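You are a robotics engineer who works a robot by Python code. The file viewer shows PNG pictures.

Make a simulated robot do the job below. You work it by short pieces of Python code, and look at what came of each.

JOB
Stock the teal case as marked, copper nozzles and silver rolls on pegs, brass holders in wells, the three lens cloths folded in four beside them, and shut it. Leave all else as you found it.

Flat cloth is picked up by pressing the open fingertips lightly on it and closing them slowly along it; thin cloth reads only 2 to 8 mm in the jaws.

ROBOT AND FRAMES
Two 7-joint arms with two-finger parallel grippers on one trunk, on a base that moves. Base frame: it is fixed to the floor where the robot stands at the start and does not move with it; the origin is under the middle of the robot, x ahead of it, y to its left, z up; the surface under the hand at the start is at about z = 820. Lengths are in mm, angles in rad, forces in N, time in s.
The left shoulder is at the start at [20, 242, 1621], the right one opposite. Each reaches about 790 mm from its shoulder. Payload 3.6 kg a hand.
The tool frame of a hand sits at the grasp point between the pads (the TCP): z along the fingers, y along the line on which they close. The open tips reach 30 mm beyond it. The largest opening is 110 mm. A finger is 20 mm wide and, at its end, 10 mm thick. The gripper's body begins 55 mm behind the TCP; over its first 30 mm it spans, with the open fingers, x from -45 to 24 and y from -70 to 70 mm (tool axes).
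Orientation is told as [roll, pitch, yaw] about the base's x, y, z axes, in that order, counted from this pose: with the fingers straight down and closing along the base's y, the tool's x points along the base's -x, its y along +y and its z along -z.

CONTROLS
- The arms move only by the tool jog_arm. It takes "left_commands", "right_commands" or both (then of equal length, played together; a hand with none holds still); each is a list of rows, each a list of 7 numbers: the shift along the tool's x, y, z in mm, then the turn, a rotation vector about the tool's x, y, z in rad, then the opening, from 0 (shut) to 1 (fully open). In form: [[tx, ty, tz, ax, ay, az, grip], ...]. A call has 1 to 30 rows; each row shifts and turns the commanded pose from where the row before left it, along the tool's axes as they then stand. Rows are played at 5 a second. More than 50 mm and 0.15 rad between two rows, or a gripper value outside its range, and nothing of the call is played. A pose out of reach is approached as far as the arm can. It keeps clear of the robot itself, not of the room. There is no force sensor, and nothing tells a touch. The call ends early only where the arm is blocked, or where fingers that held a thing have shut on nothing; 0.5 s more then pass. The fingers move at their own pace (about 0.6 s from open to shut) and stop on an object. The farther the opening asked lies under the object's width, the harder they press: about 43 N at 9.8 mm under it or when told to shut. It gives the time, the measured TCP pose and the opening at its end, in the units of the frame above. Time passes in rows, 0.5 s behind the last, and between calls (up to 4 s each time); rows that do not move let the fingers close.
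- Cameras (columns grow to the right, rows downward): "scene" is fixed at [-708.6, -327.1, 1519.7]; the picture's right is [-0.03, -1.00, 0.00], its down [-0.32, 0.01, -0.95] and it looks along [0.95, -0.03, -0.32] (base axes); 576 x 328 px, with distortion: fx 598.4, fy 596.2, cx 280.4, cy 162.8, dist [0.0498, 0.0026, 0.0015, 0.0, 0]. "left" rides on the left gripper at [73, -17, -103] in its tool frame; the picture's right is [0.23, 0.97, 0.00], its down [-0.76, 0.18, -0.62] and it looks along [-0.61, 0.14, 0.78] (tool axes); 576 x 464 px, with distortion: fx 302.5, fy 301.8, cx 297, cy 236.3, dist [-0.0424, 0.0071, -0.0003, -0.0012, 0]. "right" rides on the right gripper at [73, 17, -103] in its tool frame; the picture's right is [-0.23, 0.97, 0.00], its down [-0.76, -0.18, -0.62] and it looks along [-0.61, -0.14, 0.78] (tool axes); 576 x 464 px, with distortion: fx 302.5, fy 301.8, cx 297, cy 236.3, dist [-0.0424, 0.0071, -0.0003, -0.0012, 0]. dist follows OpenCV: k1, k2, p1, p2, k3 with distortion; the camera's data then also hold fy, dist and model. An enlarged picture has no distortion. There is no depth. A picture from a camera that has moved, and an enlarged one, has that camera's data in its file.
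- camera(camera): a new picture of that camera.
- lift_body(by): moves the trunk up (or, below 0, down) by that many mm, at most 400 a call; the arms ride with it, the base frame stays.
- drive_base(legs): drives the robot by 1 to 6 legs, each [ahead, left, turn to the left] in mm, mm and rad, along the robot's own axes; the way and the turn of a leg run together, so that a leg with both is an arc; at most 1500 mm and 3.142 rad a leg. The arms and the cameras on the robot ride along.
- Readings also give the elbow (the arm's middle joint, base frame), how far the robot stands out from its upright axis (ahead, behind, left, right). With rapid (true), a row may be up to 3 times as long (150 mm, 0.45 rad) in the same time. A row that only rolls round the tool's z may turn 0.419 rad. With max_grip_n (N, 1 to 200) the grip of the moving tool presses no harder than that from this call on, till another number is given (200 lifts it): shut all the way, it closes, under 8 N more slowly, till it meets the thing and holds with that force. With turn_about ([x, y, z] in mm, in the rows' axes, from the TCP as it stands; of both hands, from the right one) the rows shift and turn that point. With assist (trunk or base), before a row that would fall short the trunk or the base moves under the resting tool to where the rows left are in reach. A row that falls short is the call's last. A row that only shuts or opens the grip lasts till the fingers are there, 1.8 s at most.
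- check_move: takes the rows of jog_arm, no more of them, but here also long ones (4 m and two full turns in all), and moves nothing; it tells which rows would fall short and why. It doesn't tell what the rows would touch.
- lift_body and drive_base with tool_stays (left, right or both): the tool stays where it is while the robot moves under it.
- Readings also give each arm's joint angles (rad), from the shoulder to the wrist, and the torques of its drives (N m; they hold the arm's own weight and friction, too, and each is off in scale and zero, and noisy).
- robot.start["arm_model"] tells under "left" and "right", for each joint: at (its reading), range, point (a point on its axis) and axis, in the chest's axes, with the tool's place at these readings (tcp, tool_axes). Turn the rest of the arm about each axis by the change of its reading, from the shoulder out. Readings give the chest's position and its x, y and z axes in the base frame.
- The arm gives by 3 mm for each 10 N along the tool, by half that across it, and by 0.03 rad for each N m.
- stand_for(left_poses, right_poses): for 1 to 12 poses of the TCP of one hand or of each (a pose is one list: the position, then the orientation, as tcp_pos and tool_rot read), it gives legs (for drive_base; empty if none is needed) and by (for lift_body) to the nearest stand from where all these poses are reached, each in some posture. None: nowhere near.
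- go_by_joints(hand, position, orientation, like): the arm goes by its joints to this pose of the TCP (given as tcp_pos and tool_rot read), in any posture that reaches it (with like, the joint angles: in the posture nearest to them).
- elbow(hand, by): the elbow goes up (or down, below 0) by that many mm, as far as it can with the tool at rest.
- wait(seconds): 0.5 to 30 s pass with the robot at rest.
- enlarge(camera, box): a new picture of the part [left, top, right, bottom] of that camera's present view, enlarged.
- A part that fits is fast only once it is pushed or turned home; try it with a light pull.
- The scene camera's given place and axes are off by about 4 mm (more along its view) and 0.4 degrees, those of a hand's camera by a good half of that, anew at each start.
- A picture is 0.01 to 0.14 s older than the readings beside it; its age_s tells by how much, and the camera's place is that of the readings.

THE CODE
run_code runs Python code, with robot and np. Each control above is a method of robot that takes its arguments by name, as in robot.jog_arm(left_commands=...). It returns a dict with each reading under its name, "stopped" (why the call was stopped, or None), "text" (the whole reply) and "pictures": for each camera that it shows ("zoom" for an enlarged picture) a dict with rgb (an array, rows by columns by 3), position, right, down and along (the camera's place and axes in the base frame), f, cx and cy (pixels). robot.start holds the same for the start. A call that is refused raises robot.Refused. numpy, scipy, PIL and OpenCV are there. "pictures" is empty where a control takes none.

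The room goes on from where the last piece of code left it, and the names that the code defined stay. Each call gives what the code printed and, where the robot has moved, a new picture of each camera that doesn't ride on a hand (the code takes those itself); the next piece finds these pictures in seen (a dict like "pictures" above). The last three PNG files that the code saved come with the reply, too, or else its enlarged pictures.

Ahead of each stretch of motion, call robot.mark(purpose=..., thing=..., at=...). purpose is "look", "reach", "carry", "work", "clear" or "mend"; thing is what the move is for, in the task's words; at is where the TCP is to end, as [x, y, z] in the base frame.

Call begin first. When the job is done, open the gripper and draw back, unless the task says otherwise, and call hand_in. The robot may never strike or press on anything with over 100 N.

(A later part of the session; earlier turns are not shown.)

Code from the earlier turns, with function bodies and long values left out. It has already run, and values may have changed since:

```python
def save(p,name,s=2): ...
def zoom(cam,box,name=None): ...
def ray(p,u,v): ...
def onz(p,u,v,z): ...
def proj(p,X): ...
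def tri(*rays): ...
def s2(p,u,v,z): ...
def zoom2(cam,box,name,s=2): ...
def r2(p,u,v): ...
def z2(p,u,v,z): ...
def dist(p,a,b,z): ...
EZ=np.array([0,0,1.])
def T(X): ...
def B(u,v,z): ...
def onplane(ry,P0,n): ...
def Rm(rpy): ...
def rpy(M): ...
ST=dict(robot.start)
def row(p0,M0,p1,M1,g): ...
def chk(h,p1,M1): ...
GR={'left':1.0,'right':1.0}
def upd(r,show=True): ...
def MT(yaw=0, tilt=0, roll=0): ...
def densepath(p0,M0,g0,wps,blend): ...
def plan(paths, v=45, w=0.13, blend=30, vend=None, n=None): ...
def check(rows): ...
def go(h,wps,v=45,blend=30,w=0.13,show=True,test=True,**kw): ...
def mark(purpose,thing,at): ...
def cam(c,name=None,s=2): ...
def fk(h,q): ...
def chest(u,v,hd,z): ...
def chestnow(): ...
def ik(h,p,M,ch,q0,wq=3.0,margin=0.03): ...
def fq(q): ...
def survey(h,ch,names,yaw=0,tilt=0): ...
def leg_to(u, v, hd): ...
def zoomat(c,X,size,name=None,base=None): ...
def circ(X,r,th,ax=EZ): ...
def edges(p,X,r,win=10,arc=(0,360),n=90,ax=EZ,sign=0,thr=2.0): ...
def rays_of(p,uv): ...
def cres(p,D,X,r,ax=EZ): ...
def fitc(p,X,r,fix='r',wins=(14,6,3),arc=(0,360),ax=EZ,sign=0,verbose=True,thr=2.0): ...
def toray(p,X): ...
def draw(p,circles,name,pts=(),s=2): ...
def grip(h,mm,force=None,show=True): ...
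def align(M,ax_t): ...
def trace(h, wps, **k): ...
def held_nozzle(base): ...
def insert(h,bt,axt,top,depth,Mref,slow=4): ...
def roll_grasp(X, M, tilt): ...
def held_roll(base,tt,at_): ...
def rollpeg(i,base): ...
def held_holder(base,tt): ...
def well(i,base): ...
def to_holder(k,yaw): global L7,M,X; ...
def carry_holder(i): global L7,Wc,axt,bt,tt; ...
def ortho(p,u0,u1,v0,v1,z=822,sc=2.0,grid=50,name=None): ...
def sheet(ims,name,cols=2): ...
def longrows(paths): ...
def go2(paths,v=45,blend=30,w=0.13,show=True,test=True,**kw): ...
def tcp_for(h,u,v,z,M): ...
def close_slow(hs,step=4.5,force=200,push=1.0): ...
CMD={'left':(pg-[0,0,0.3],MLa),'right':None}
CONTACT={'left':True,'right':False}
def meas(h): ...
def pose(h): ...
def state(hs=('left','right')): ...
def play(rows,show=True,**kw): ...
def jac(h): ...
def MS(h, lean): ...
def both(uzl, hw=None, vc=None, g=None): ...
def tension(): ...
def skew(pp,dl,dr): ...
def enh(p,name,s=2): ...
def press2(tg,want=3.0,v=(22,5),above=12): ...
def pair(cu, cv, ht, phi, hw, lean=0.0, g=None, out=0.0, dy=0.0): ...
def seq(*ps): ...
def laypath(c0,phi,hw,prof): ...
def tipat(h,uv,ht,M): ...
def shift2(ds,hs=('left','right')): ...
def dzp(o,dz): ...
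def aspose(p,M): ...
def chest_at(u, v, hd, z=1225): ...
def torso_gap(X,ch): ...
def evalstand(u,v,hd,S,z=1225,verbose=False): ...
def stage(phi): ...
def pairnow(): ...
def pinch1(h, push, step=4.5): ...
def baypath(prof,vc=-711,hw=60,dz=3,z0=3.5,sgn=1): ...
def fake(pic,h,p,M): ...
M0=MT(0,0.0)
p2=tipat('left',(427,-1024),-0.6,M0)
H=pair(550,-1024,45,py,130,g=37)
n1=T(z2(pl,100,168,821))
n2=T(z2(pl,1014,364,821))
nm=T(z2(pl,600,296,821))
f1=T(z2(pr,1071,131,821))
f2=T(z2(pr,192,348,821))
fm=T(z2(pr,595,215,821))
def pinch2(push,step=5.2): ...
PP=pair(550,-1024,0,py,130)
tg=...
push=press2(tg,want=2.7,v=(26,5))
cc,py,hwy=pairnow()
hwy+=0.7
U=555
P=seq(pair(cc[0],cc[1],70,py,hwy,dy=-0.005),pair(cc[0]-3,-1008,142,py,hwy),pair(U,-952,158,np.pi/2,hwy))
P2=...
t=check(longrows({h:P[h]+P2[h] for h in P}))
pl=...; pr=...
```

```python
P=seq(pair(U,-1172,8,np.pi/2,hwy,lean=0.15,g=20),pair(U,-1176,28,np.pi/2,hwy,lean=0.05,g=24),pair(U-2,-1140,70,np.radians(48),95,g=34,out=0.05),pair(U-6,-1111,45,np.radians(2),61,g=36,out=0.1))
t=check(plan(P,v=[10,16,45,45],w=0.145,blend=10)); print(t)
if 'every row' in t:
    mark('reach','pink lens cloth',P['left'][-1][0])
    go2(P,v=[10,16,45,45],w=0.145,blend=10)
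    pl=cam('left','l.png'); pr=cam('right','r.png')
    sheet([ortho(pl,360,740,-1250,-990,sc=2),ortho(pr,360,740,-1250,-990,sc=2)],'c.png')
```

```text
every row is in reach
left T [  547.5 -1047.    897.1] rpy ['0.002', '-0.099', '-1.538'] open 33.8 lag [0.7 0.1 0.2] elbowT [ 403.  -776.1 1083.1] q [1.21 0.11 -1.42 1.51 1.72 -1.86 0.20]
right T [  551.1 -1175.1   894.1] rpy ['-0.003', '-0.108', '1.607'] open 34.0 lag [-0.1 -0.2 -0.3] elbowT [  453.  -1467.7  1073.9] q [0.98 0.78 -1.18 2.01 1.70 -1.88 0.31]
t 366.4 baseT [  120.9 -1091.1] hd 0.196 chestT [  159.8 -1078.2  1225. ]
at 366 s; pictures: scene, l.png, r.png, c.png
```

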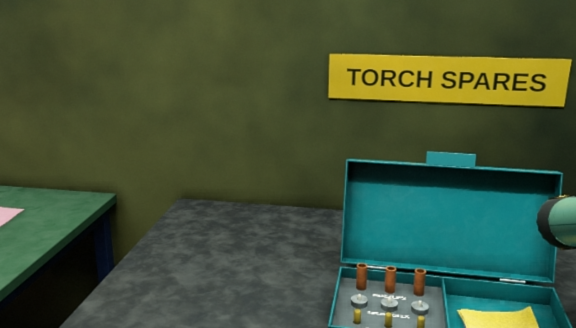

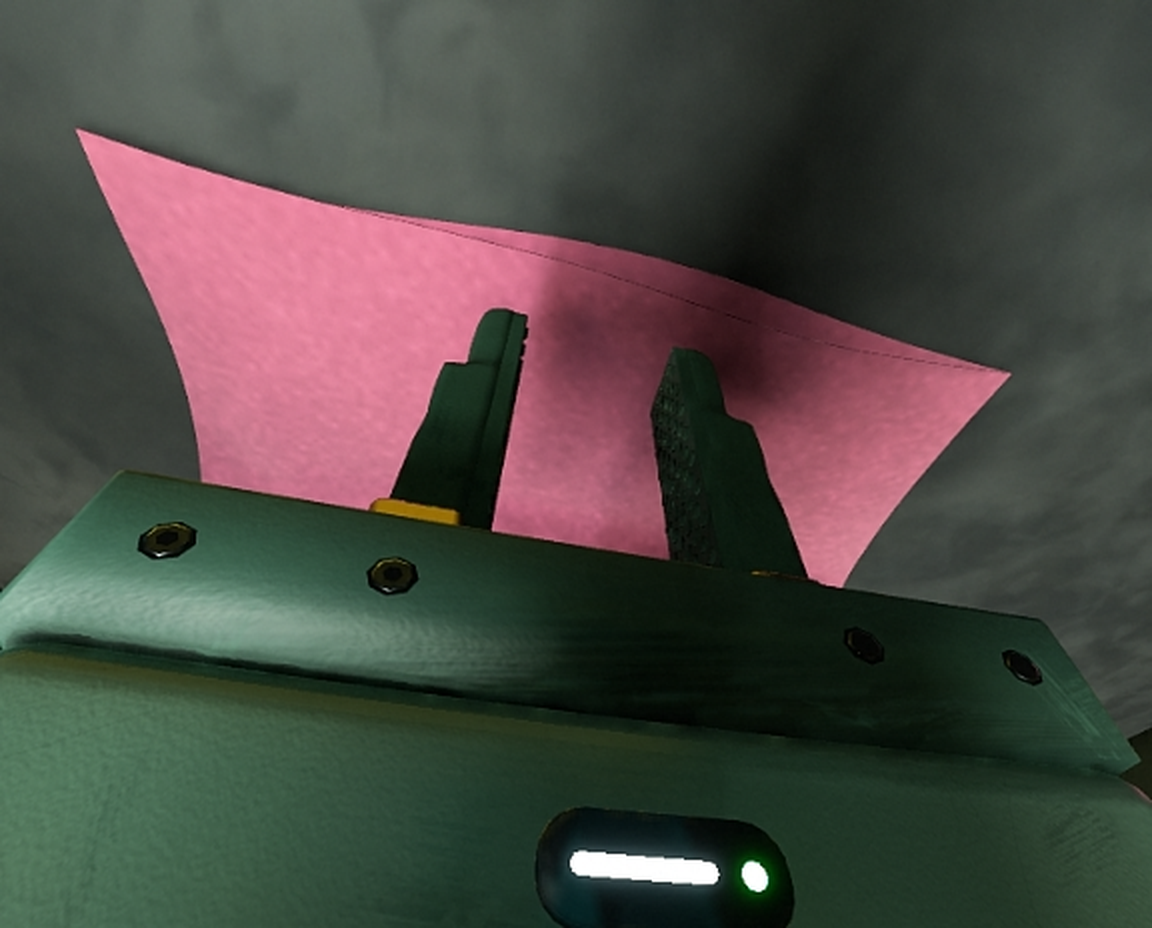

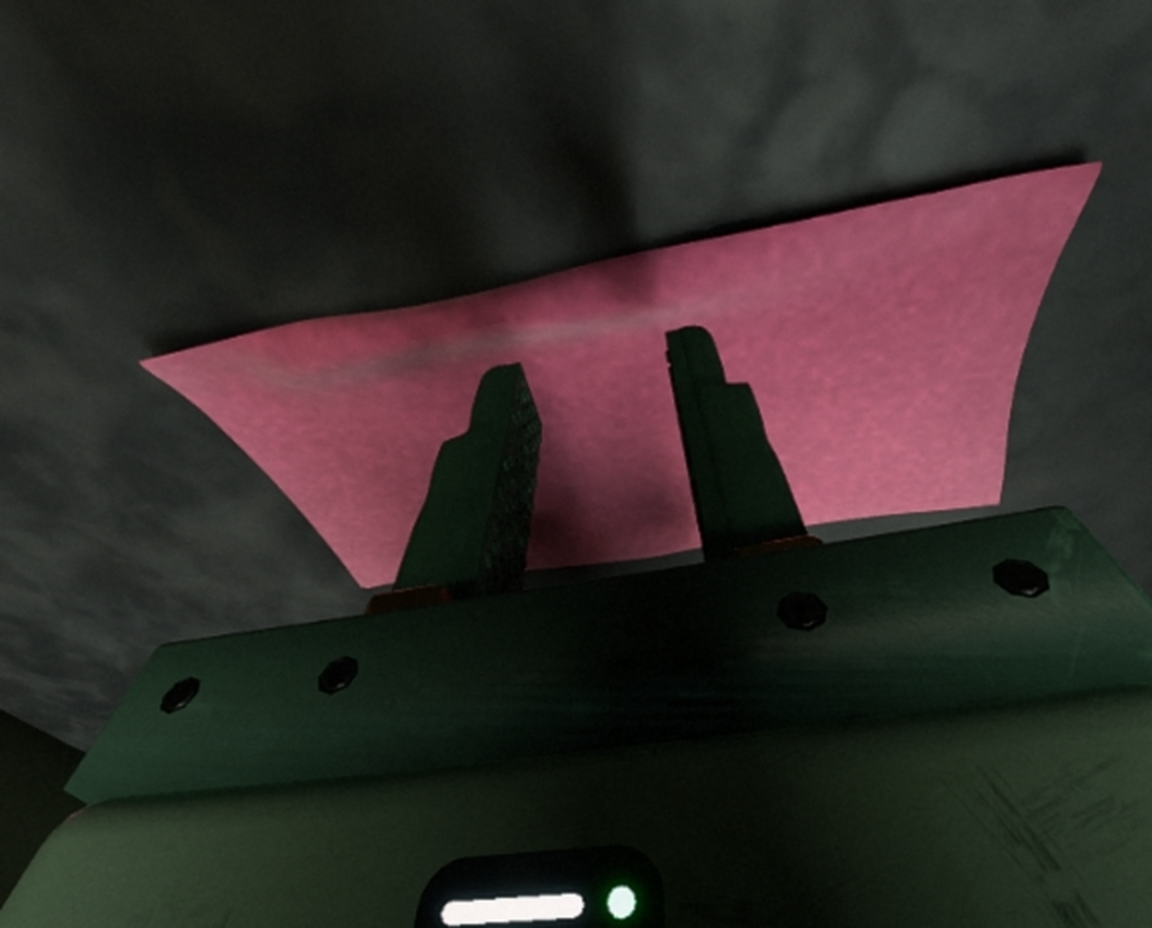

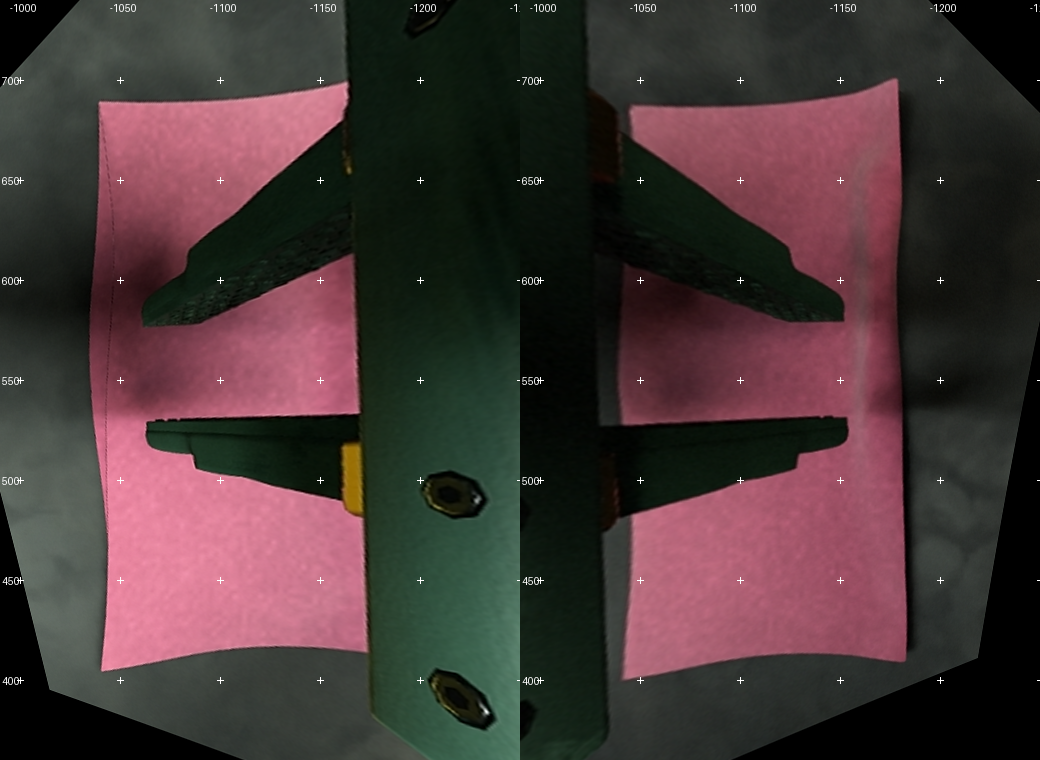

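```python
a1=T(z2(pl,75,128,822.5)); a2=T(z2(pl,1012,374,822.5)); am=T(z2(pl,600,244,821.5)); at=T(z2(pl,600,273,823))
b1=T(z2(pr,1102,162,828)); b2=T(z2(pr,139,361,828)); bm=T(z2(pr,590,264,825))
print(a1,a2,am,at,(a1+a2)/2); print(b1,b2,bm,(b1+b2)/2)
PP=pair(550,-1115,0,np.radians(1),60,out=0.1); Ml,Mr=PP['left'][1],PP['right'][1]
pr_=tipat('right',((b1[0]+b2[0])/2-9.5,bm[1]+12.5),0,Mr); pl_=tipat('left',((a1[0]+a2[0])/2-7,am[1]-12),0,Ml)
mark('reach','pink lens cloth',pr_)
go2({'left':[(pl_+[0,0,32],Ml,40/110),(pl_+[0,0,28],Ml,40/110)],'right':[(pr_+[0,0,12],Mr,36/110),(pr_,Mr,36/110)]},v=[22,5],blend=3)
CONTACT['right']=True
lag=meas('right')[0][2]-CMD['right'][0][2]; print(lag)
pinch1('right',float(np.clip(2.6-lag,-1,2.5)),step=5.5)
if ST['right_opening']>1.5:
    P={'right':[(pose('right')[0]+B(0,-12,11),Mr,None)],'left':[(pl_+B(0,-12,22),Ml,None)]}
    mark('work','fold pink lens cloth',P['right'][-1][0])
    go2(P,v=7)
    CONTACT['right']=False
pl=cam('left','l.png'); pr=cam('right','r.png'); a=zoom2('left',[220,100,380,229],'a.png')
```

```text
[  404.7 -1040.4   822.5] [  689.2 -1039.4   822.5] [  545.  -1035.4   821.5] [  547.2 -1043.3   823. ] [  546.9 -1039.9   822.5]
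[  413.9 -1185.4   828. ] [  694.4 -1181.7   828. ] [  549.9 -1181.8   825. ] [  554.1 -1183.5   828. ]
left T [  540.3 -1047.3   880.2] rpy ['0.002', '-0.098', '-1.552'] open 39.8 lag [-0.6 -0.3  0.3] elbowT [ 398.3 -776.3 1073.1] q [1.17 0.11 -1.43 1.51 1.67 -1.84 0.18]
right T [  547.  -1173.7   852.1] rpy ['-0.000', '-0.098', '1.586'] open 34.0 lag [0.1 0.1 2.7] elbowT [  442.5 -1461.9  1052.9] q [0.89 0.74 -1.19 1.94 1.57 -1.80 0.26]
t 367.6 baseT [  120.9 -1091.1] hd 0.196 chestT [  158.8 -1078.1  1225.2]
2.7498750416592657
right T [  547.3 -1173.5   852.1] rpy ['0.000', '-0.100', '1.588'] open 0.0 lag [0.3 0.3 2.7] elbowT [  442.6 -1462.   1054.2] q [0.89 0.74 -1.19 1.94 1.57 -1.80 0.26]
t 375.3 baseT [  120.9 -1091.1] hd 0.196 chestT [  159.2 -1077.8  1225. ]
took 7.699999999999989 8
at 375 s; pictures: scene, l.png, r.png, a.png
```

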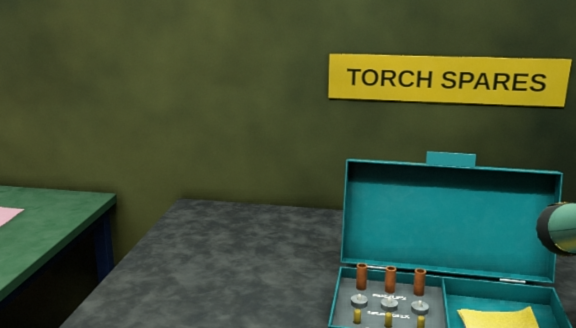

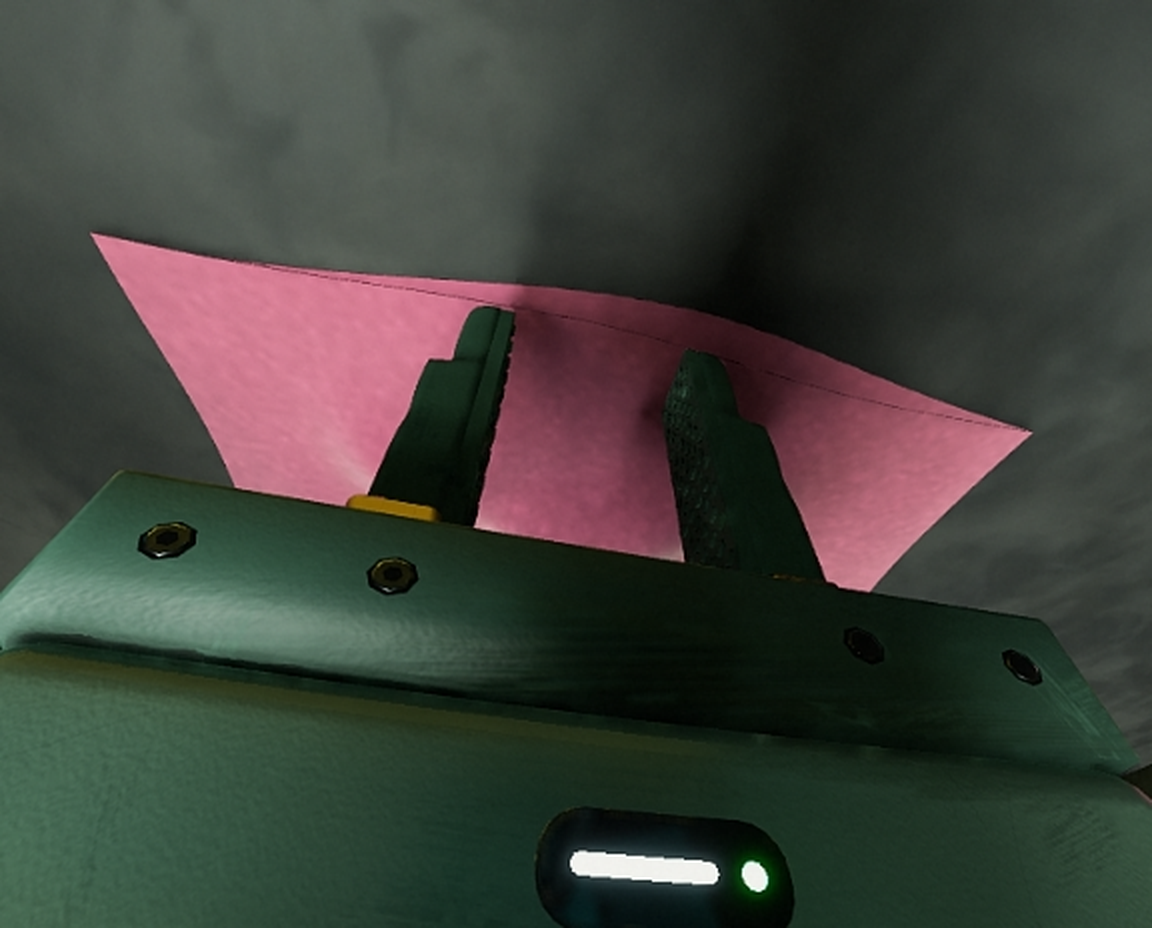

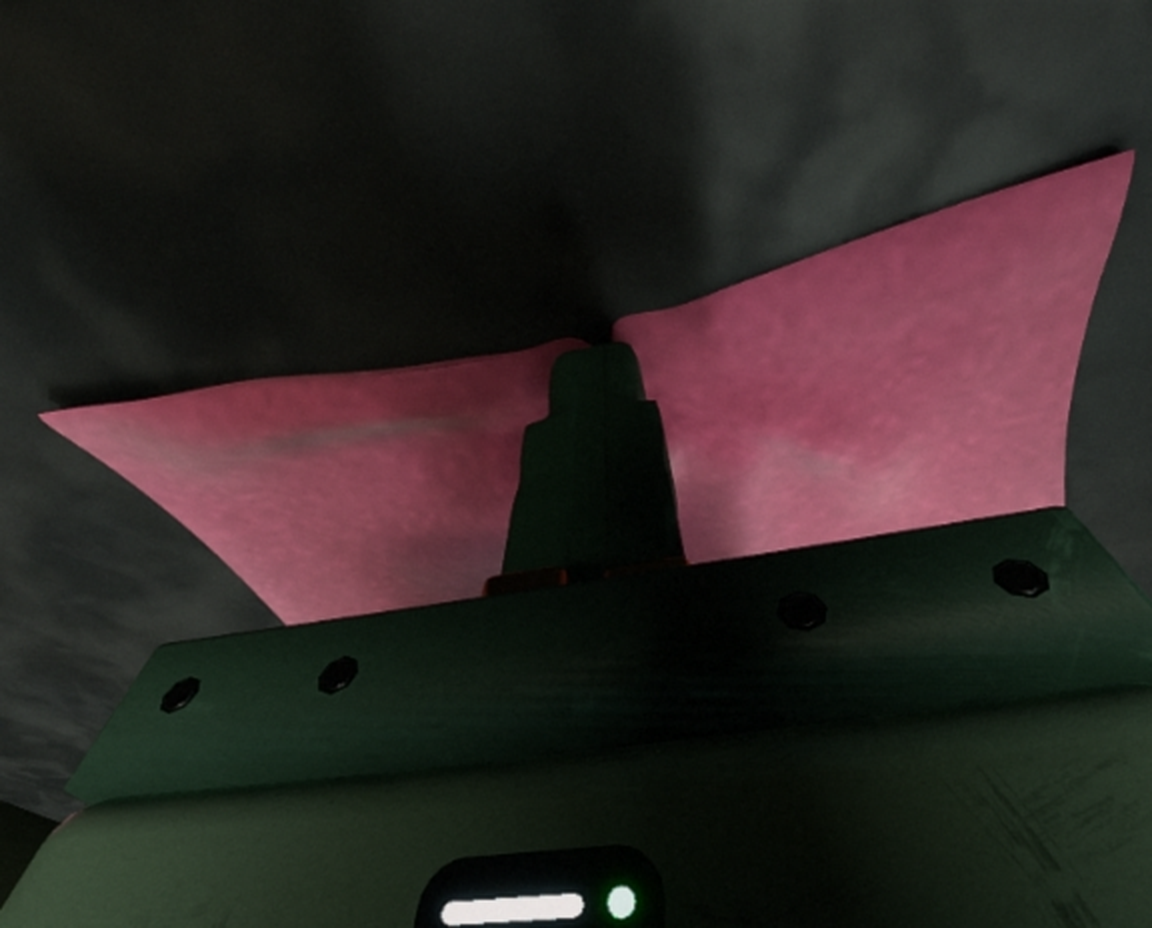

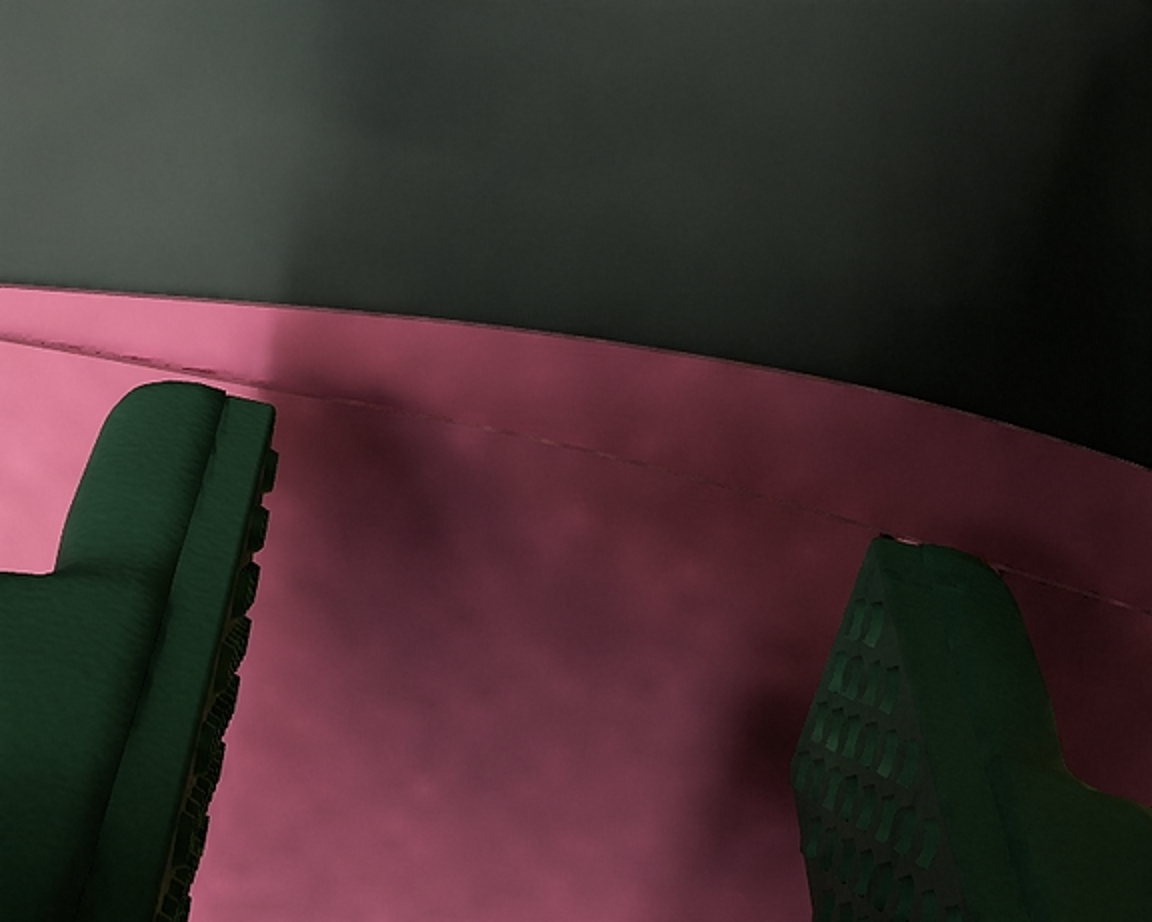

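```python
b=zoom2('right',[215,120,385,257],'b.png'); enh(b,'c.png')
print(T(z2(pr,38,414,828)),T(z2(pr,1134,150,828)),T(z2(pr,620,318,824)),T(z2(pr,575,339,824)))
```

```text
[  684.4 -1194.8   828. ] [  435.6 -1202.    828. ] [  538.3 -1185.3   824. ] [  549.5 -1182.2   824. ]
at 375 s; pictures: b.png, c.png
```

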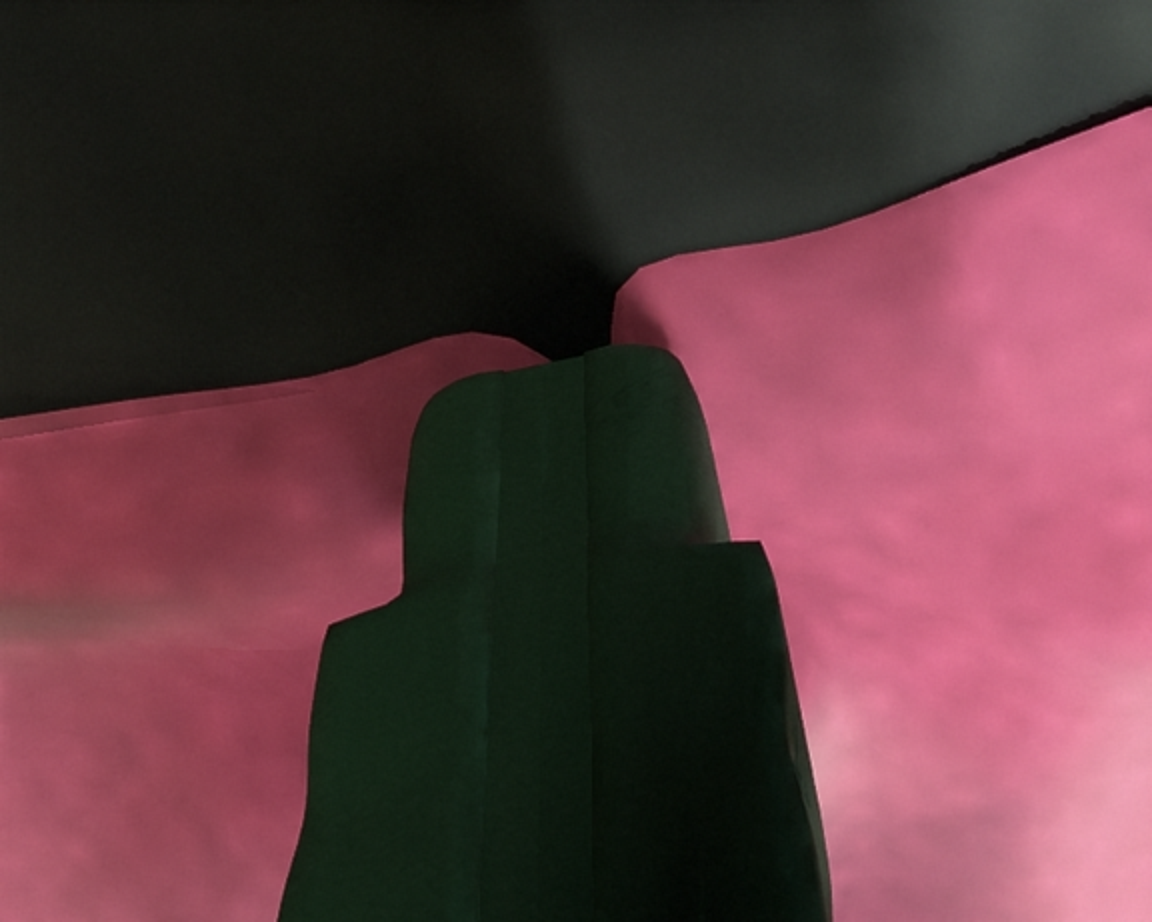

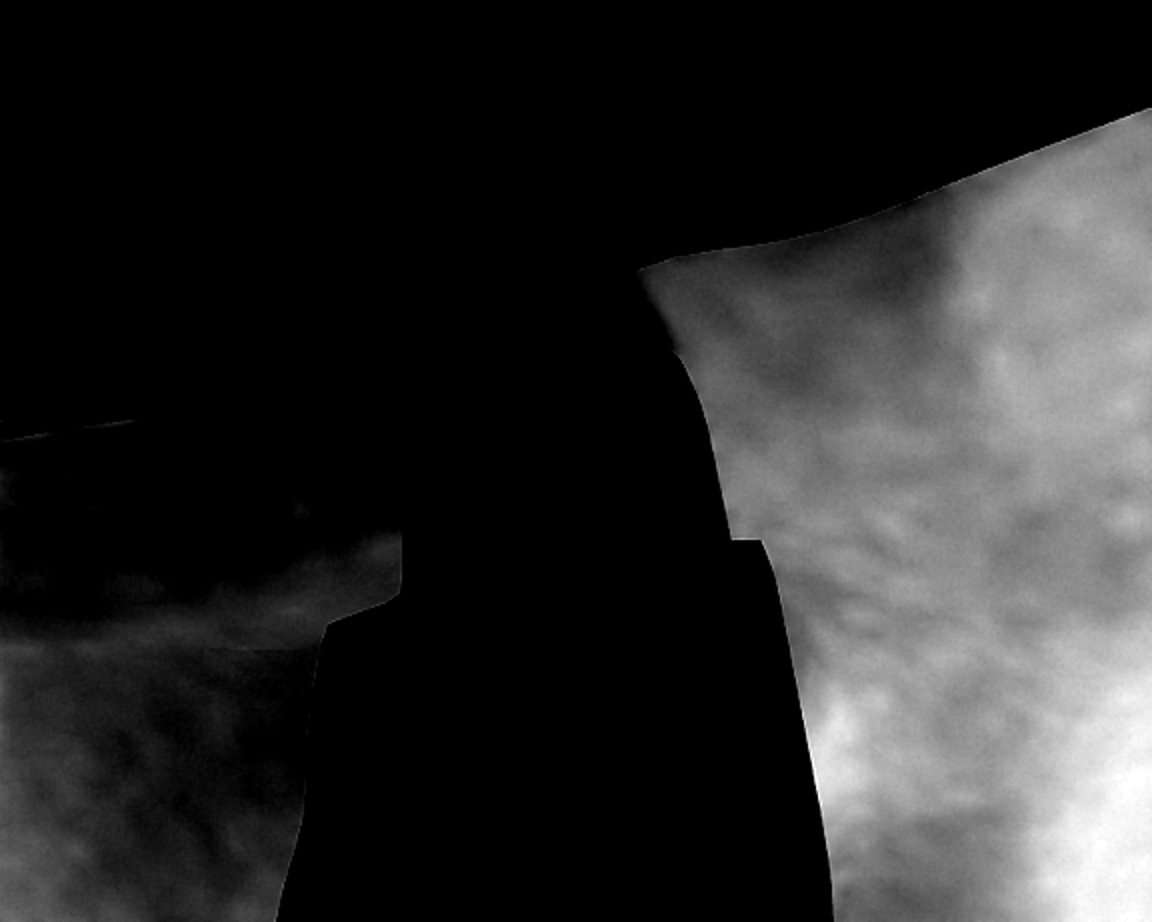

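```python
mark('mend','pink lens cloth',pose('right')[0])
p,M=pose('right'); up=M.T@EZ
rows=[list(map(float,0.6*up))+[0,0,0,12/110]]+[list(map(float,(-0.3 if i%2==0 else 0.3)*up))+[0,0,0,g/110] for i,g in enumerate((20,28,36))]
play({'right':rows})
pr=cam('right','r.png'); b=zoom2('right',[205,115,395,268],'b.png')
print(T(z2(pr,590,345,824)))
```

```text
right T [  547.1 -1173.4   852.1] rpy ['0.000', '-0.100', '1.588'] open 35.6 lag [0.2 0.3 2.4] elbowT [  442.5 -1461.9  1053. ] q [0.89 0.74 -1.19 1.95 1.57 -1.80 0.26]
t 377.1 baseT [  120.9 -1091.1] hd 0.196 chestT [  159.5 -1077.9  1225. ]
[  546.4 -1179.7   824. ]
at 377 s; pictures: scene, r.png, b.png
```

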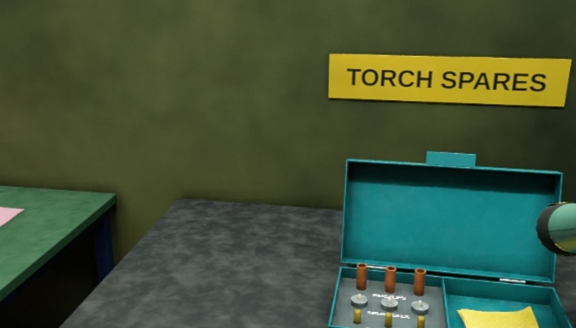

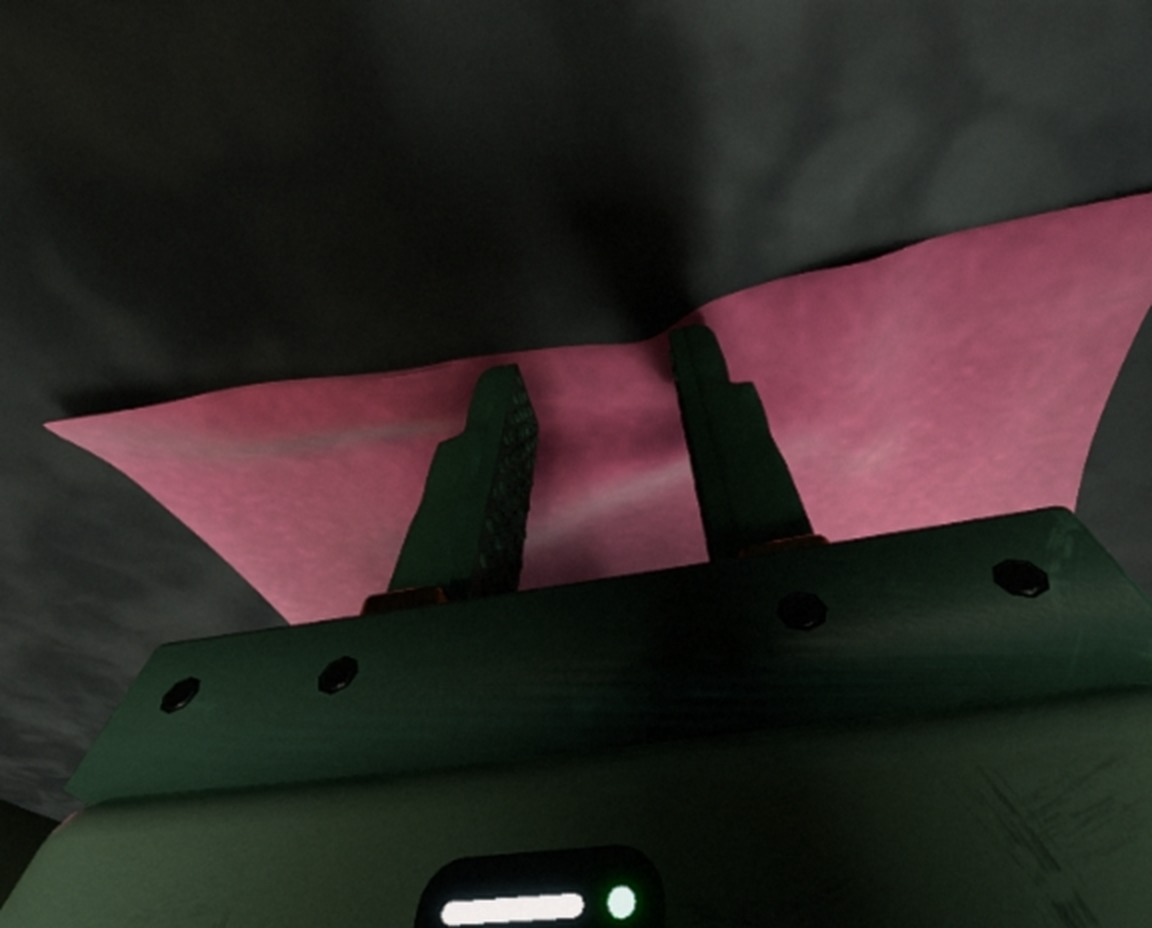

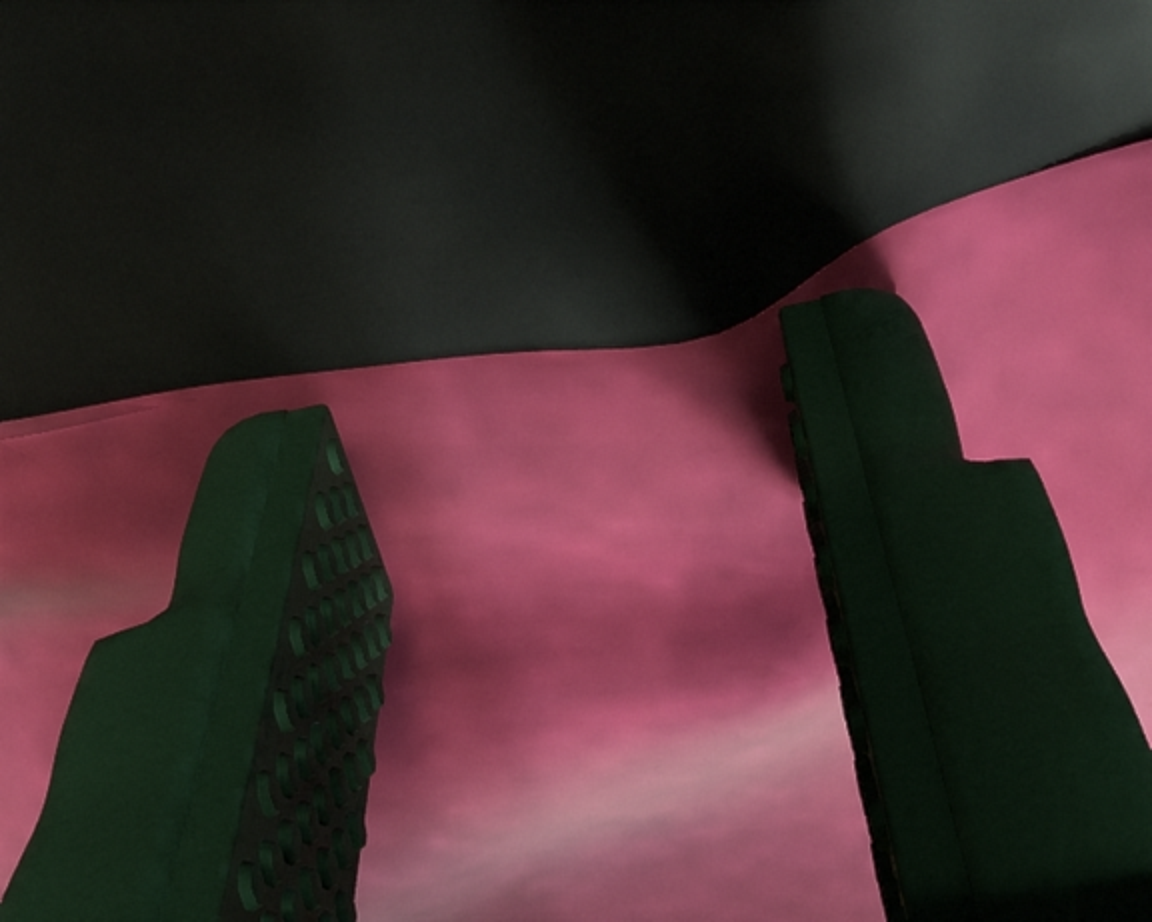

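```python
pl=cam('left','l.png')
print('far closed',T(z2(pr,43,425,828)),'edge',T(z2(pr,560,346,824)),T(z2(pr,740,291,824)),T(z2(pr,1152,193,828)),T(z2(pr,1152,305,824)))
sheet([ortho(pl,360,740,-1250,-990,sc=2),ortho(pr,360,740,-1250,-990,sc=2)],'c.png')
```

```text
far closed [  686.2 -1191.4   828. ] edge [  553.4 -1181.    824. ] [  510.9 -1185.9   824. ] [  428.6 -1192.4   828. ] [  414.  -1161.7   824. ]
at 377 s; pictures: l.png, c.png
```

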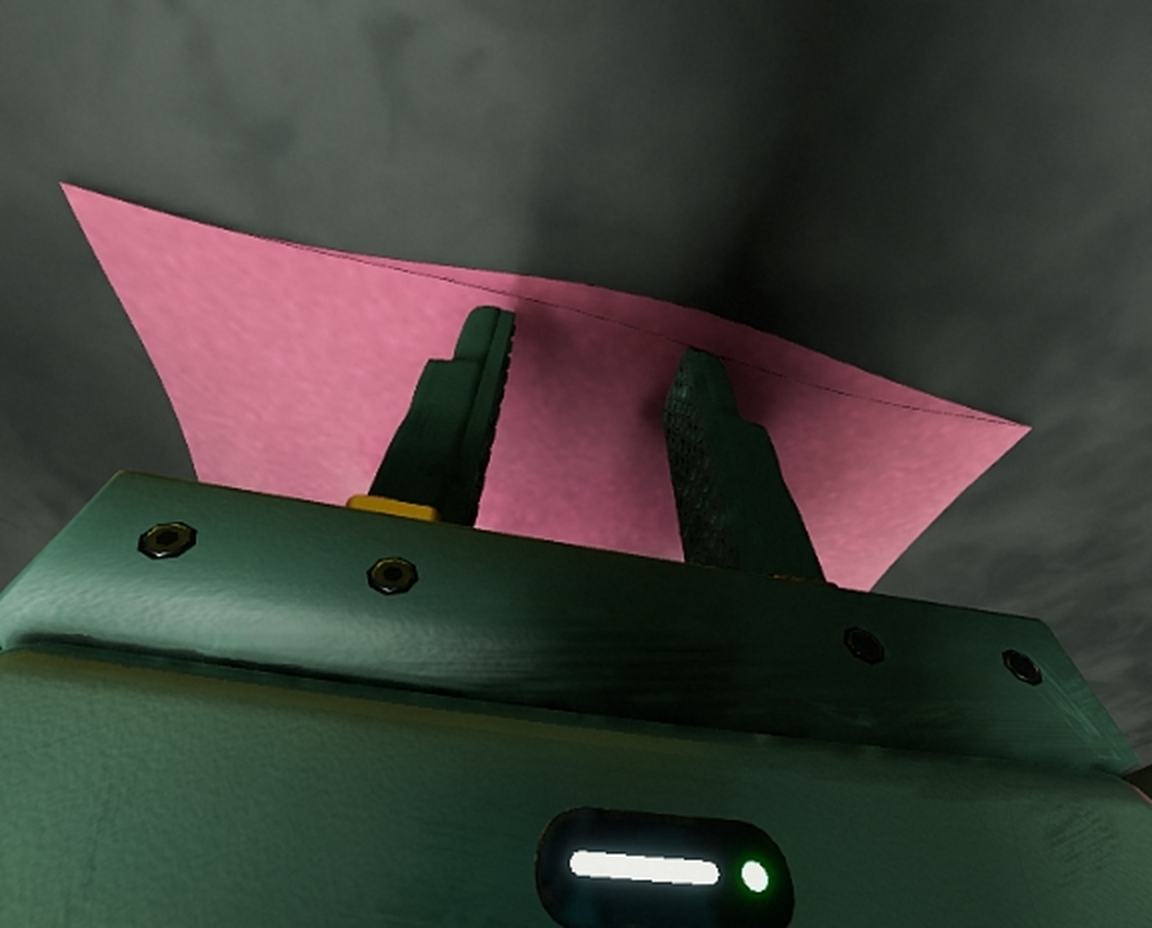

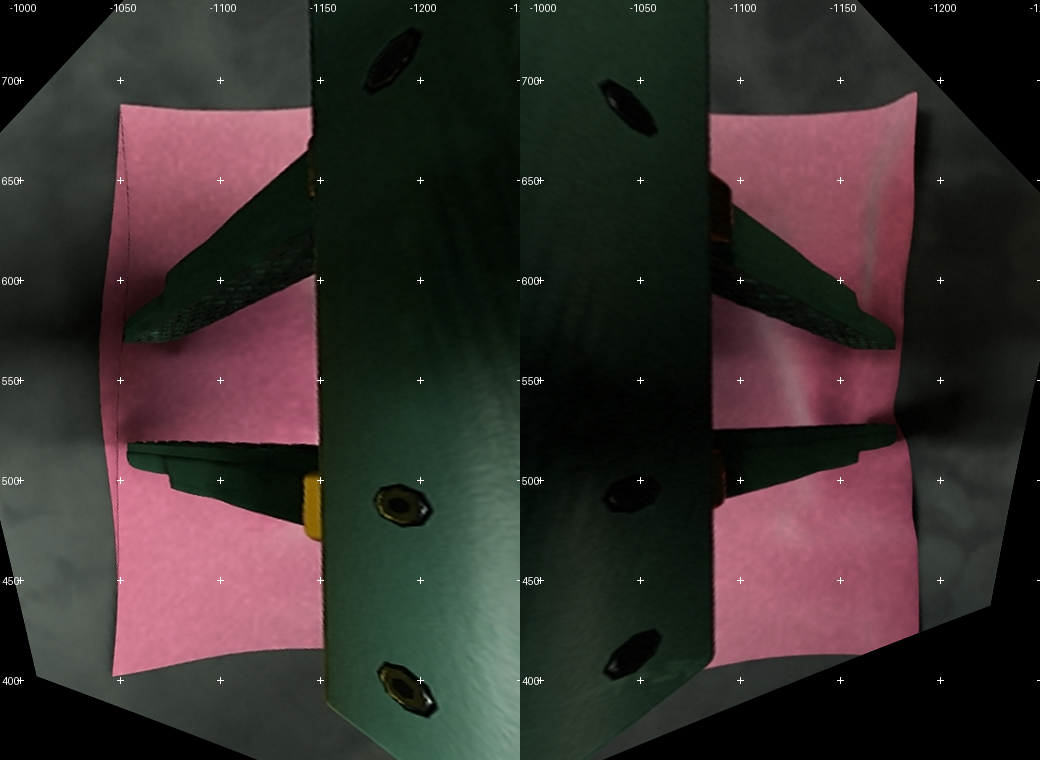

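```python
Mr2=pair(550,-1115,0,np.radians(1),60,out=0.04)['right'][1]
p0=pose('right')[0]+B(0,-7,0)
pr_=tipat('right',(542,-1170.5),-1.2,Mr2)
mark('mend','pink lens cloth',pr_)
go('right',[(p0,Mr,36/110),(p0+[0,0,10],Mr,40/110),(pr_+[0,0,10],Mr2,40/110),(pr_,Mr2,40/110)],v=[5,10,10,5],blend=2)
lag=meas('right')[0][2]-CMD['right'][0][2]; print(lag)
b=zoom2('right',[205,115,395,268],'b.png')
```

```text
right T [  544.7 -1173.1   851.7] rpy ['0.002', '-0.040', '1.586'] open 39.8 lag [0.5 0.1 3.4] elbowT [  450.  -1453.1  1055. ] q [0.92 0.72 -1.23 1.94 1.59 -1.87 0.33]
t 378.5 baseT [  120.9 -1091.1] hd 0.195 chestT [  159.2 -1078.2  1225.1]
3.4239968001706984
at 379 s; pictures: scene, b.png
```

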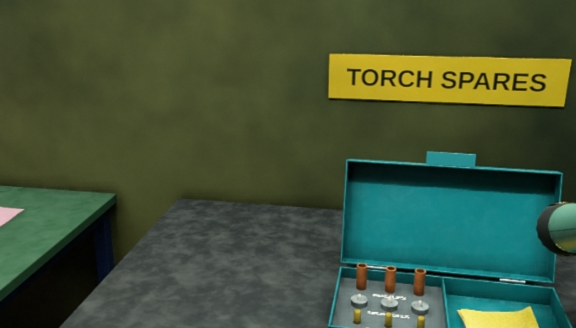

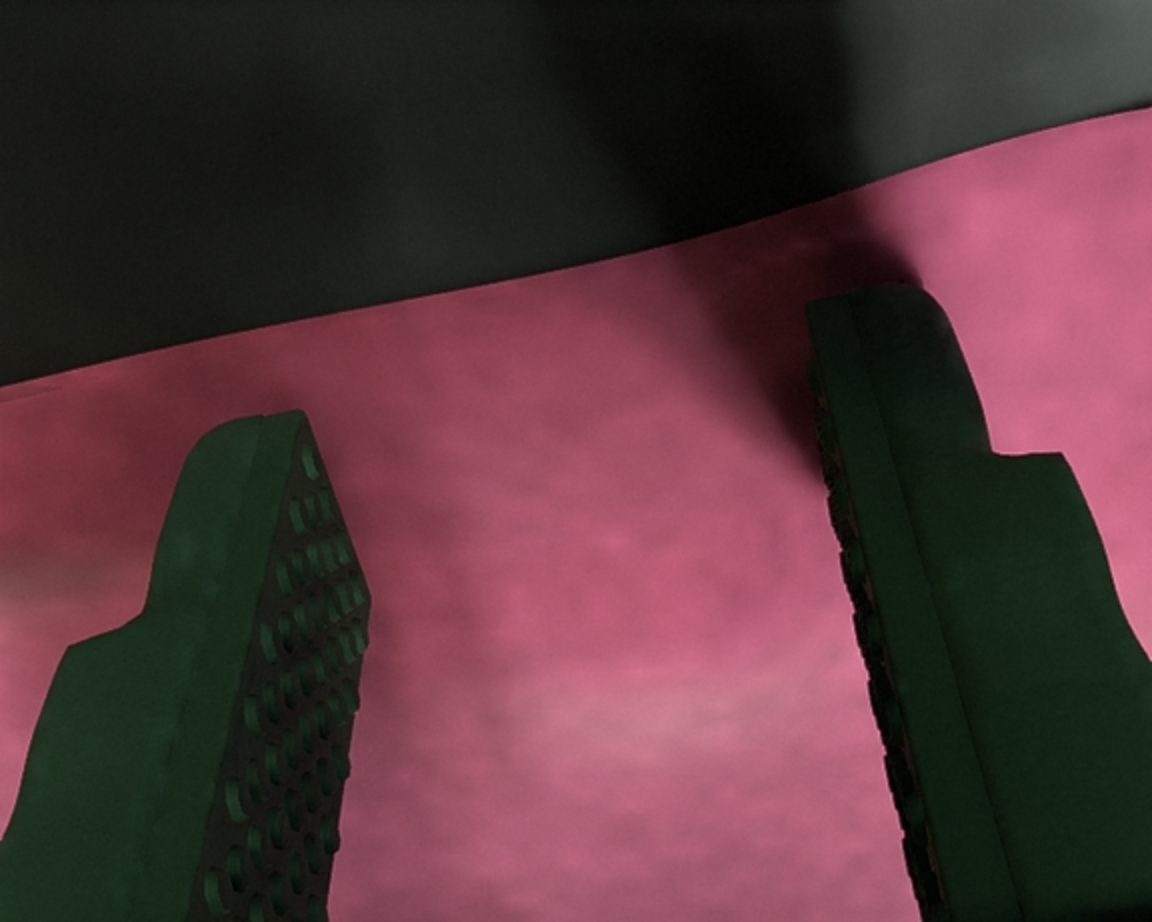

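```python
p,M=pose('right'); up=M.T@EZ
rows=[list(map(float,(0.4 if i%2==0 else -0.3)*up))+[0,0,0,g/110] for i,g in enumerate((35,30,25,20))]
play({'right':rows})
b=zoom2('right',[205,115,395,268],'b.png')
```

```text
right T [  544.5 -1172.2   851.6] rpy ['-0.000', '-0.035', '1.590'] open 17.9 lag [0.3 1.  3.1] elbowT [  450.7 -1452.   1055.1] q [0.93 0.71 -1.24 1.94 1.59 -1.88 0.33]
t 380.3 baseT [  120.9 -1091.1] hd 0.196 chestT [  159.4 -1077.9  1225. ]
at 380 s; pictures: scene, b.png
```

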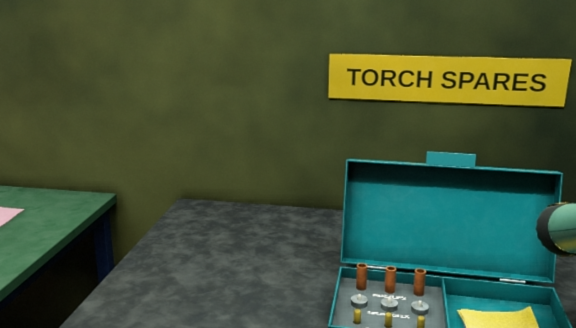

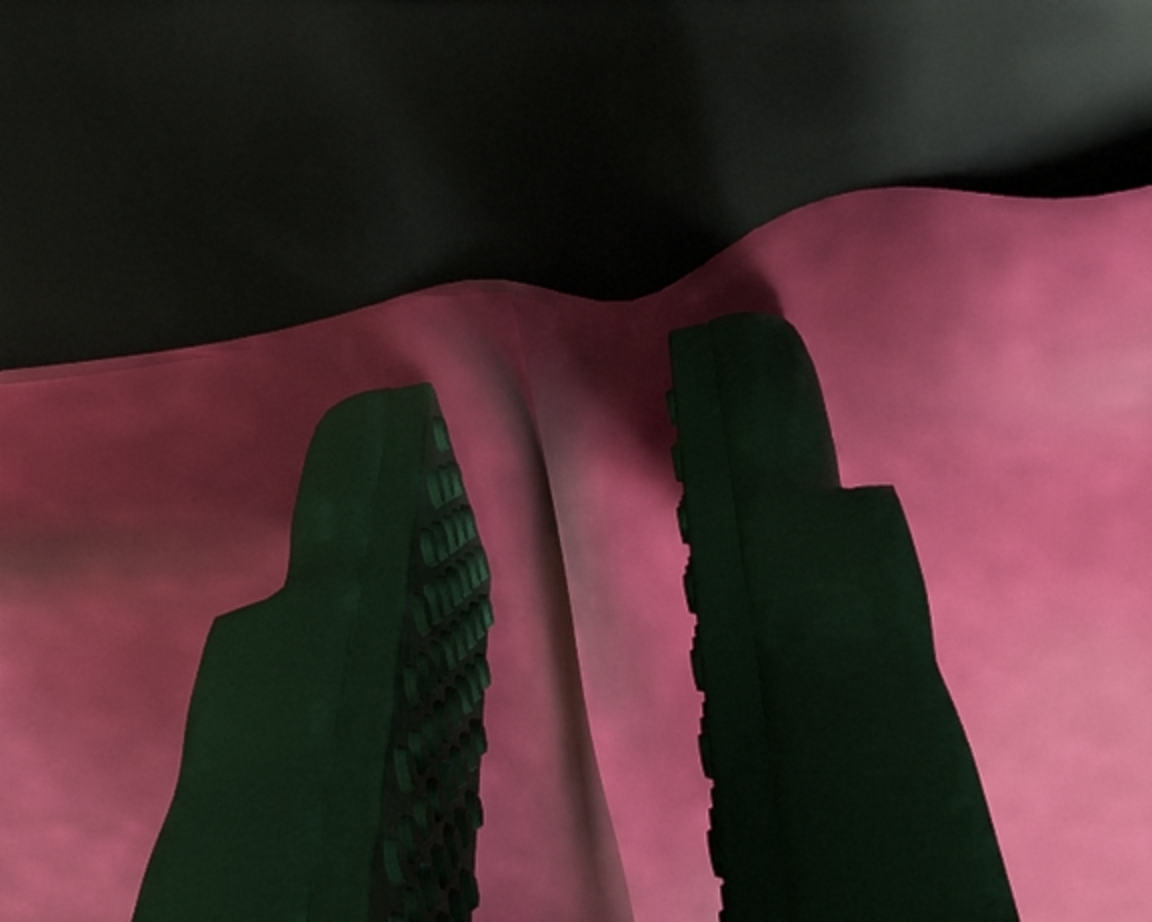

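```python
p,M=pose('right'); up=M.T@EZ
rows=[list(map(float,(0.3 if i%2==0 else -0.3)*up))+[0,0,0,g/110] for i,g in enumerate((14,8,0))]+[[0,0,0,0,0,0,0.]]
play({'right':rows})
b=zoom2('right',[225,120,375,241],'b.png')
if ST['right_opening']>1.2:
    P={'right':[(pose('right')[0]+B(0,-12,11),Mr2,None)],'left':[(pl_+B(-1,-20,22),Ml,None)]}
    mark('work','fold pink lens cloth',P['right'][-1][0])
    go2(P,v=8)
    CONTACT['right']=False
pl=cam('left','l.png'); a=zoom2('left',[220,100,380,229],'a.png')
```

```text
right T [  544.2 -1172.    851.7] rpy ['-0.002', '-0.038', '1.593'] open 2.8 lag [-0.1  1.1  2.9] elbowT [  450.  -1452.9  1054.9] q [0.93 0.72 -1.24 1.94 1.59 -1.87 0.33]
t 382.1 baseT [  121. -1091.] hd 0.196 chestT [  159.3 -1078.   1225. ]
right T [  544.5 -1185.2   860.9] rpy ['0.000', '-0.038', '1.593'] open 2.3 lag [ 0.3 -0.   1.1] elbowT [  447.4 -1464.9  1062.9] q [0.93 0.76 -1.23 1.98 1.62 -1.88 0.33]
left T [  539.4 -1067.4   873.8] rpy ['0.002', '-0.107', '-1.558'] open 39.8 lag [-0.5 -0.4 -0.1] elbowT [ 398.9 -793.4 1068.9] q [1.16 0.06 -1.44 1.46 1.65 -1.82 0.17]
t 383.4 baseT [  120.9 -1091.1] hd 0.196 chestT [  159.6 -1077.9  1225. ]
at 384 s; pictures: scene, b.png, l.png, a.png
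```

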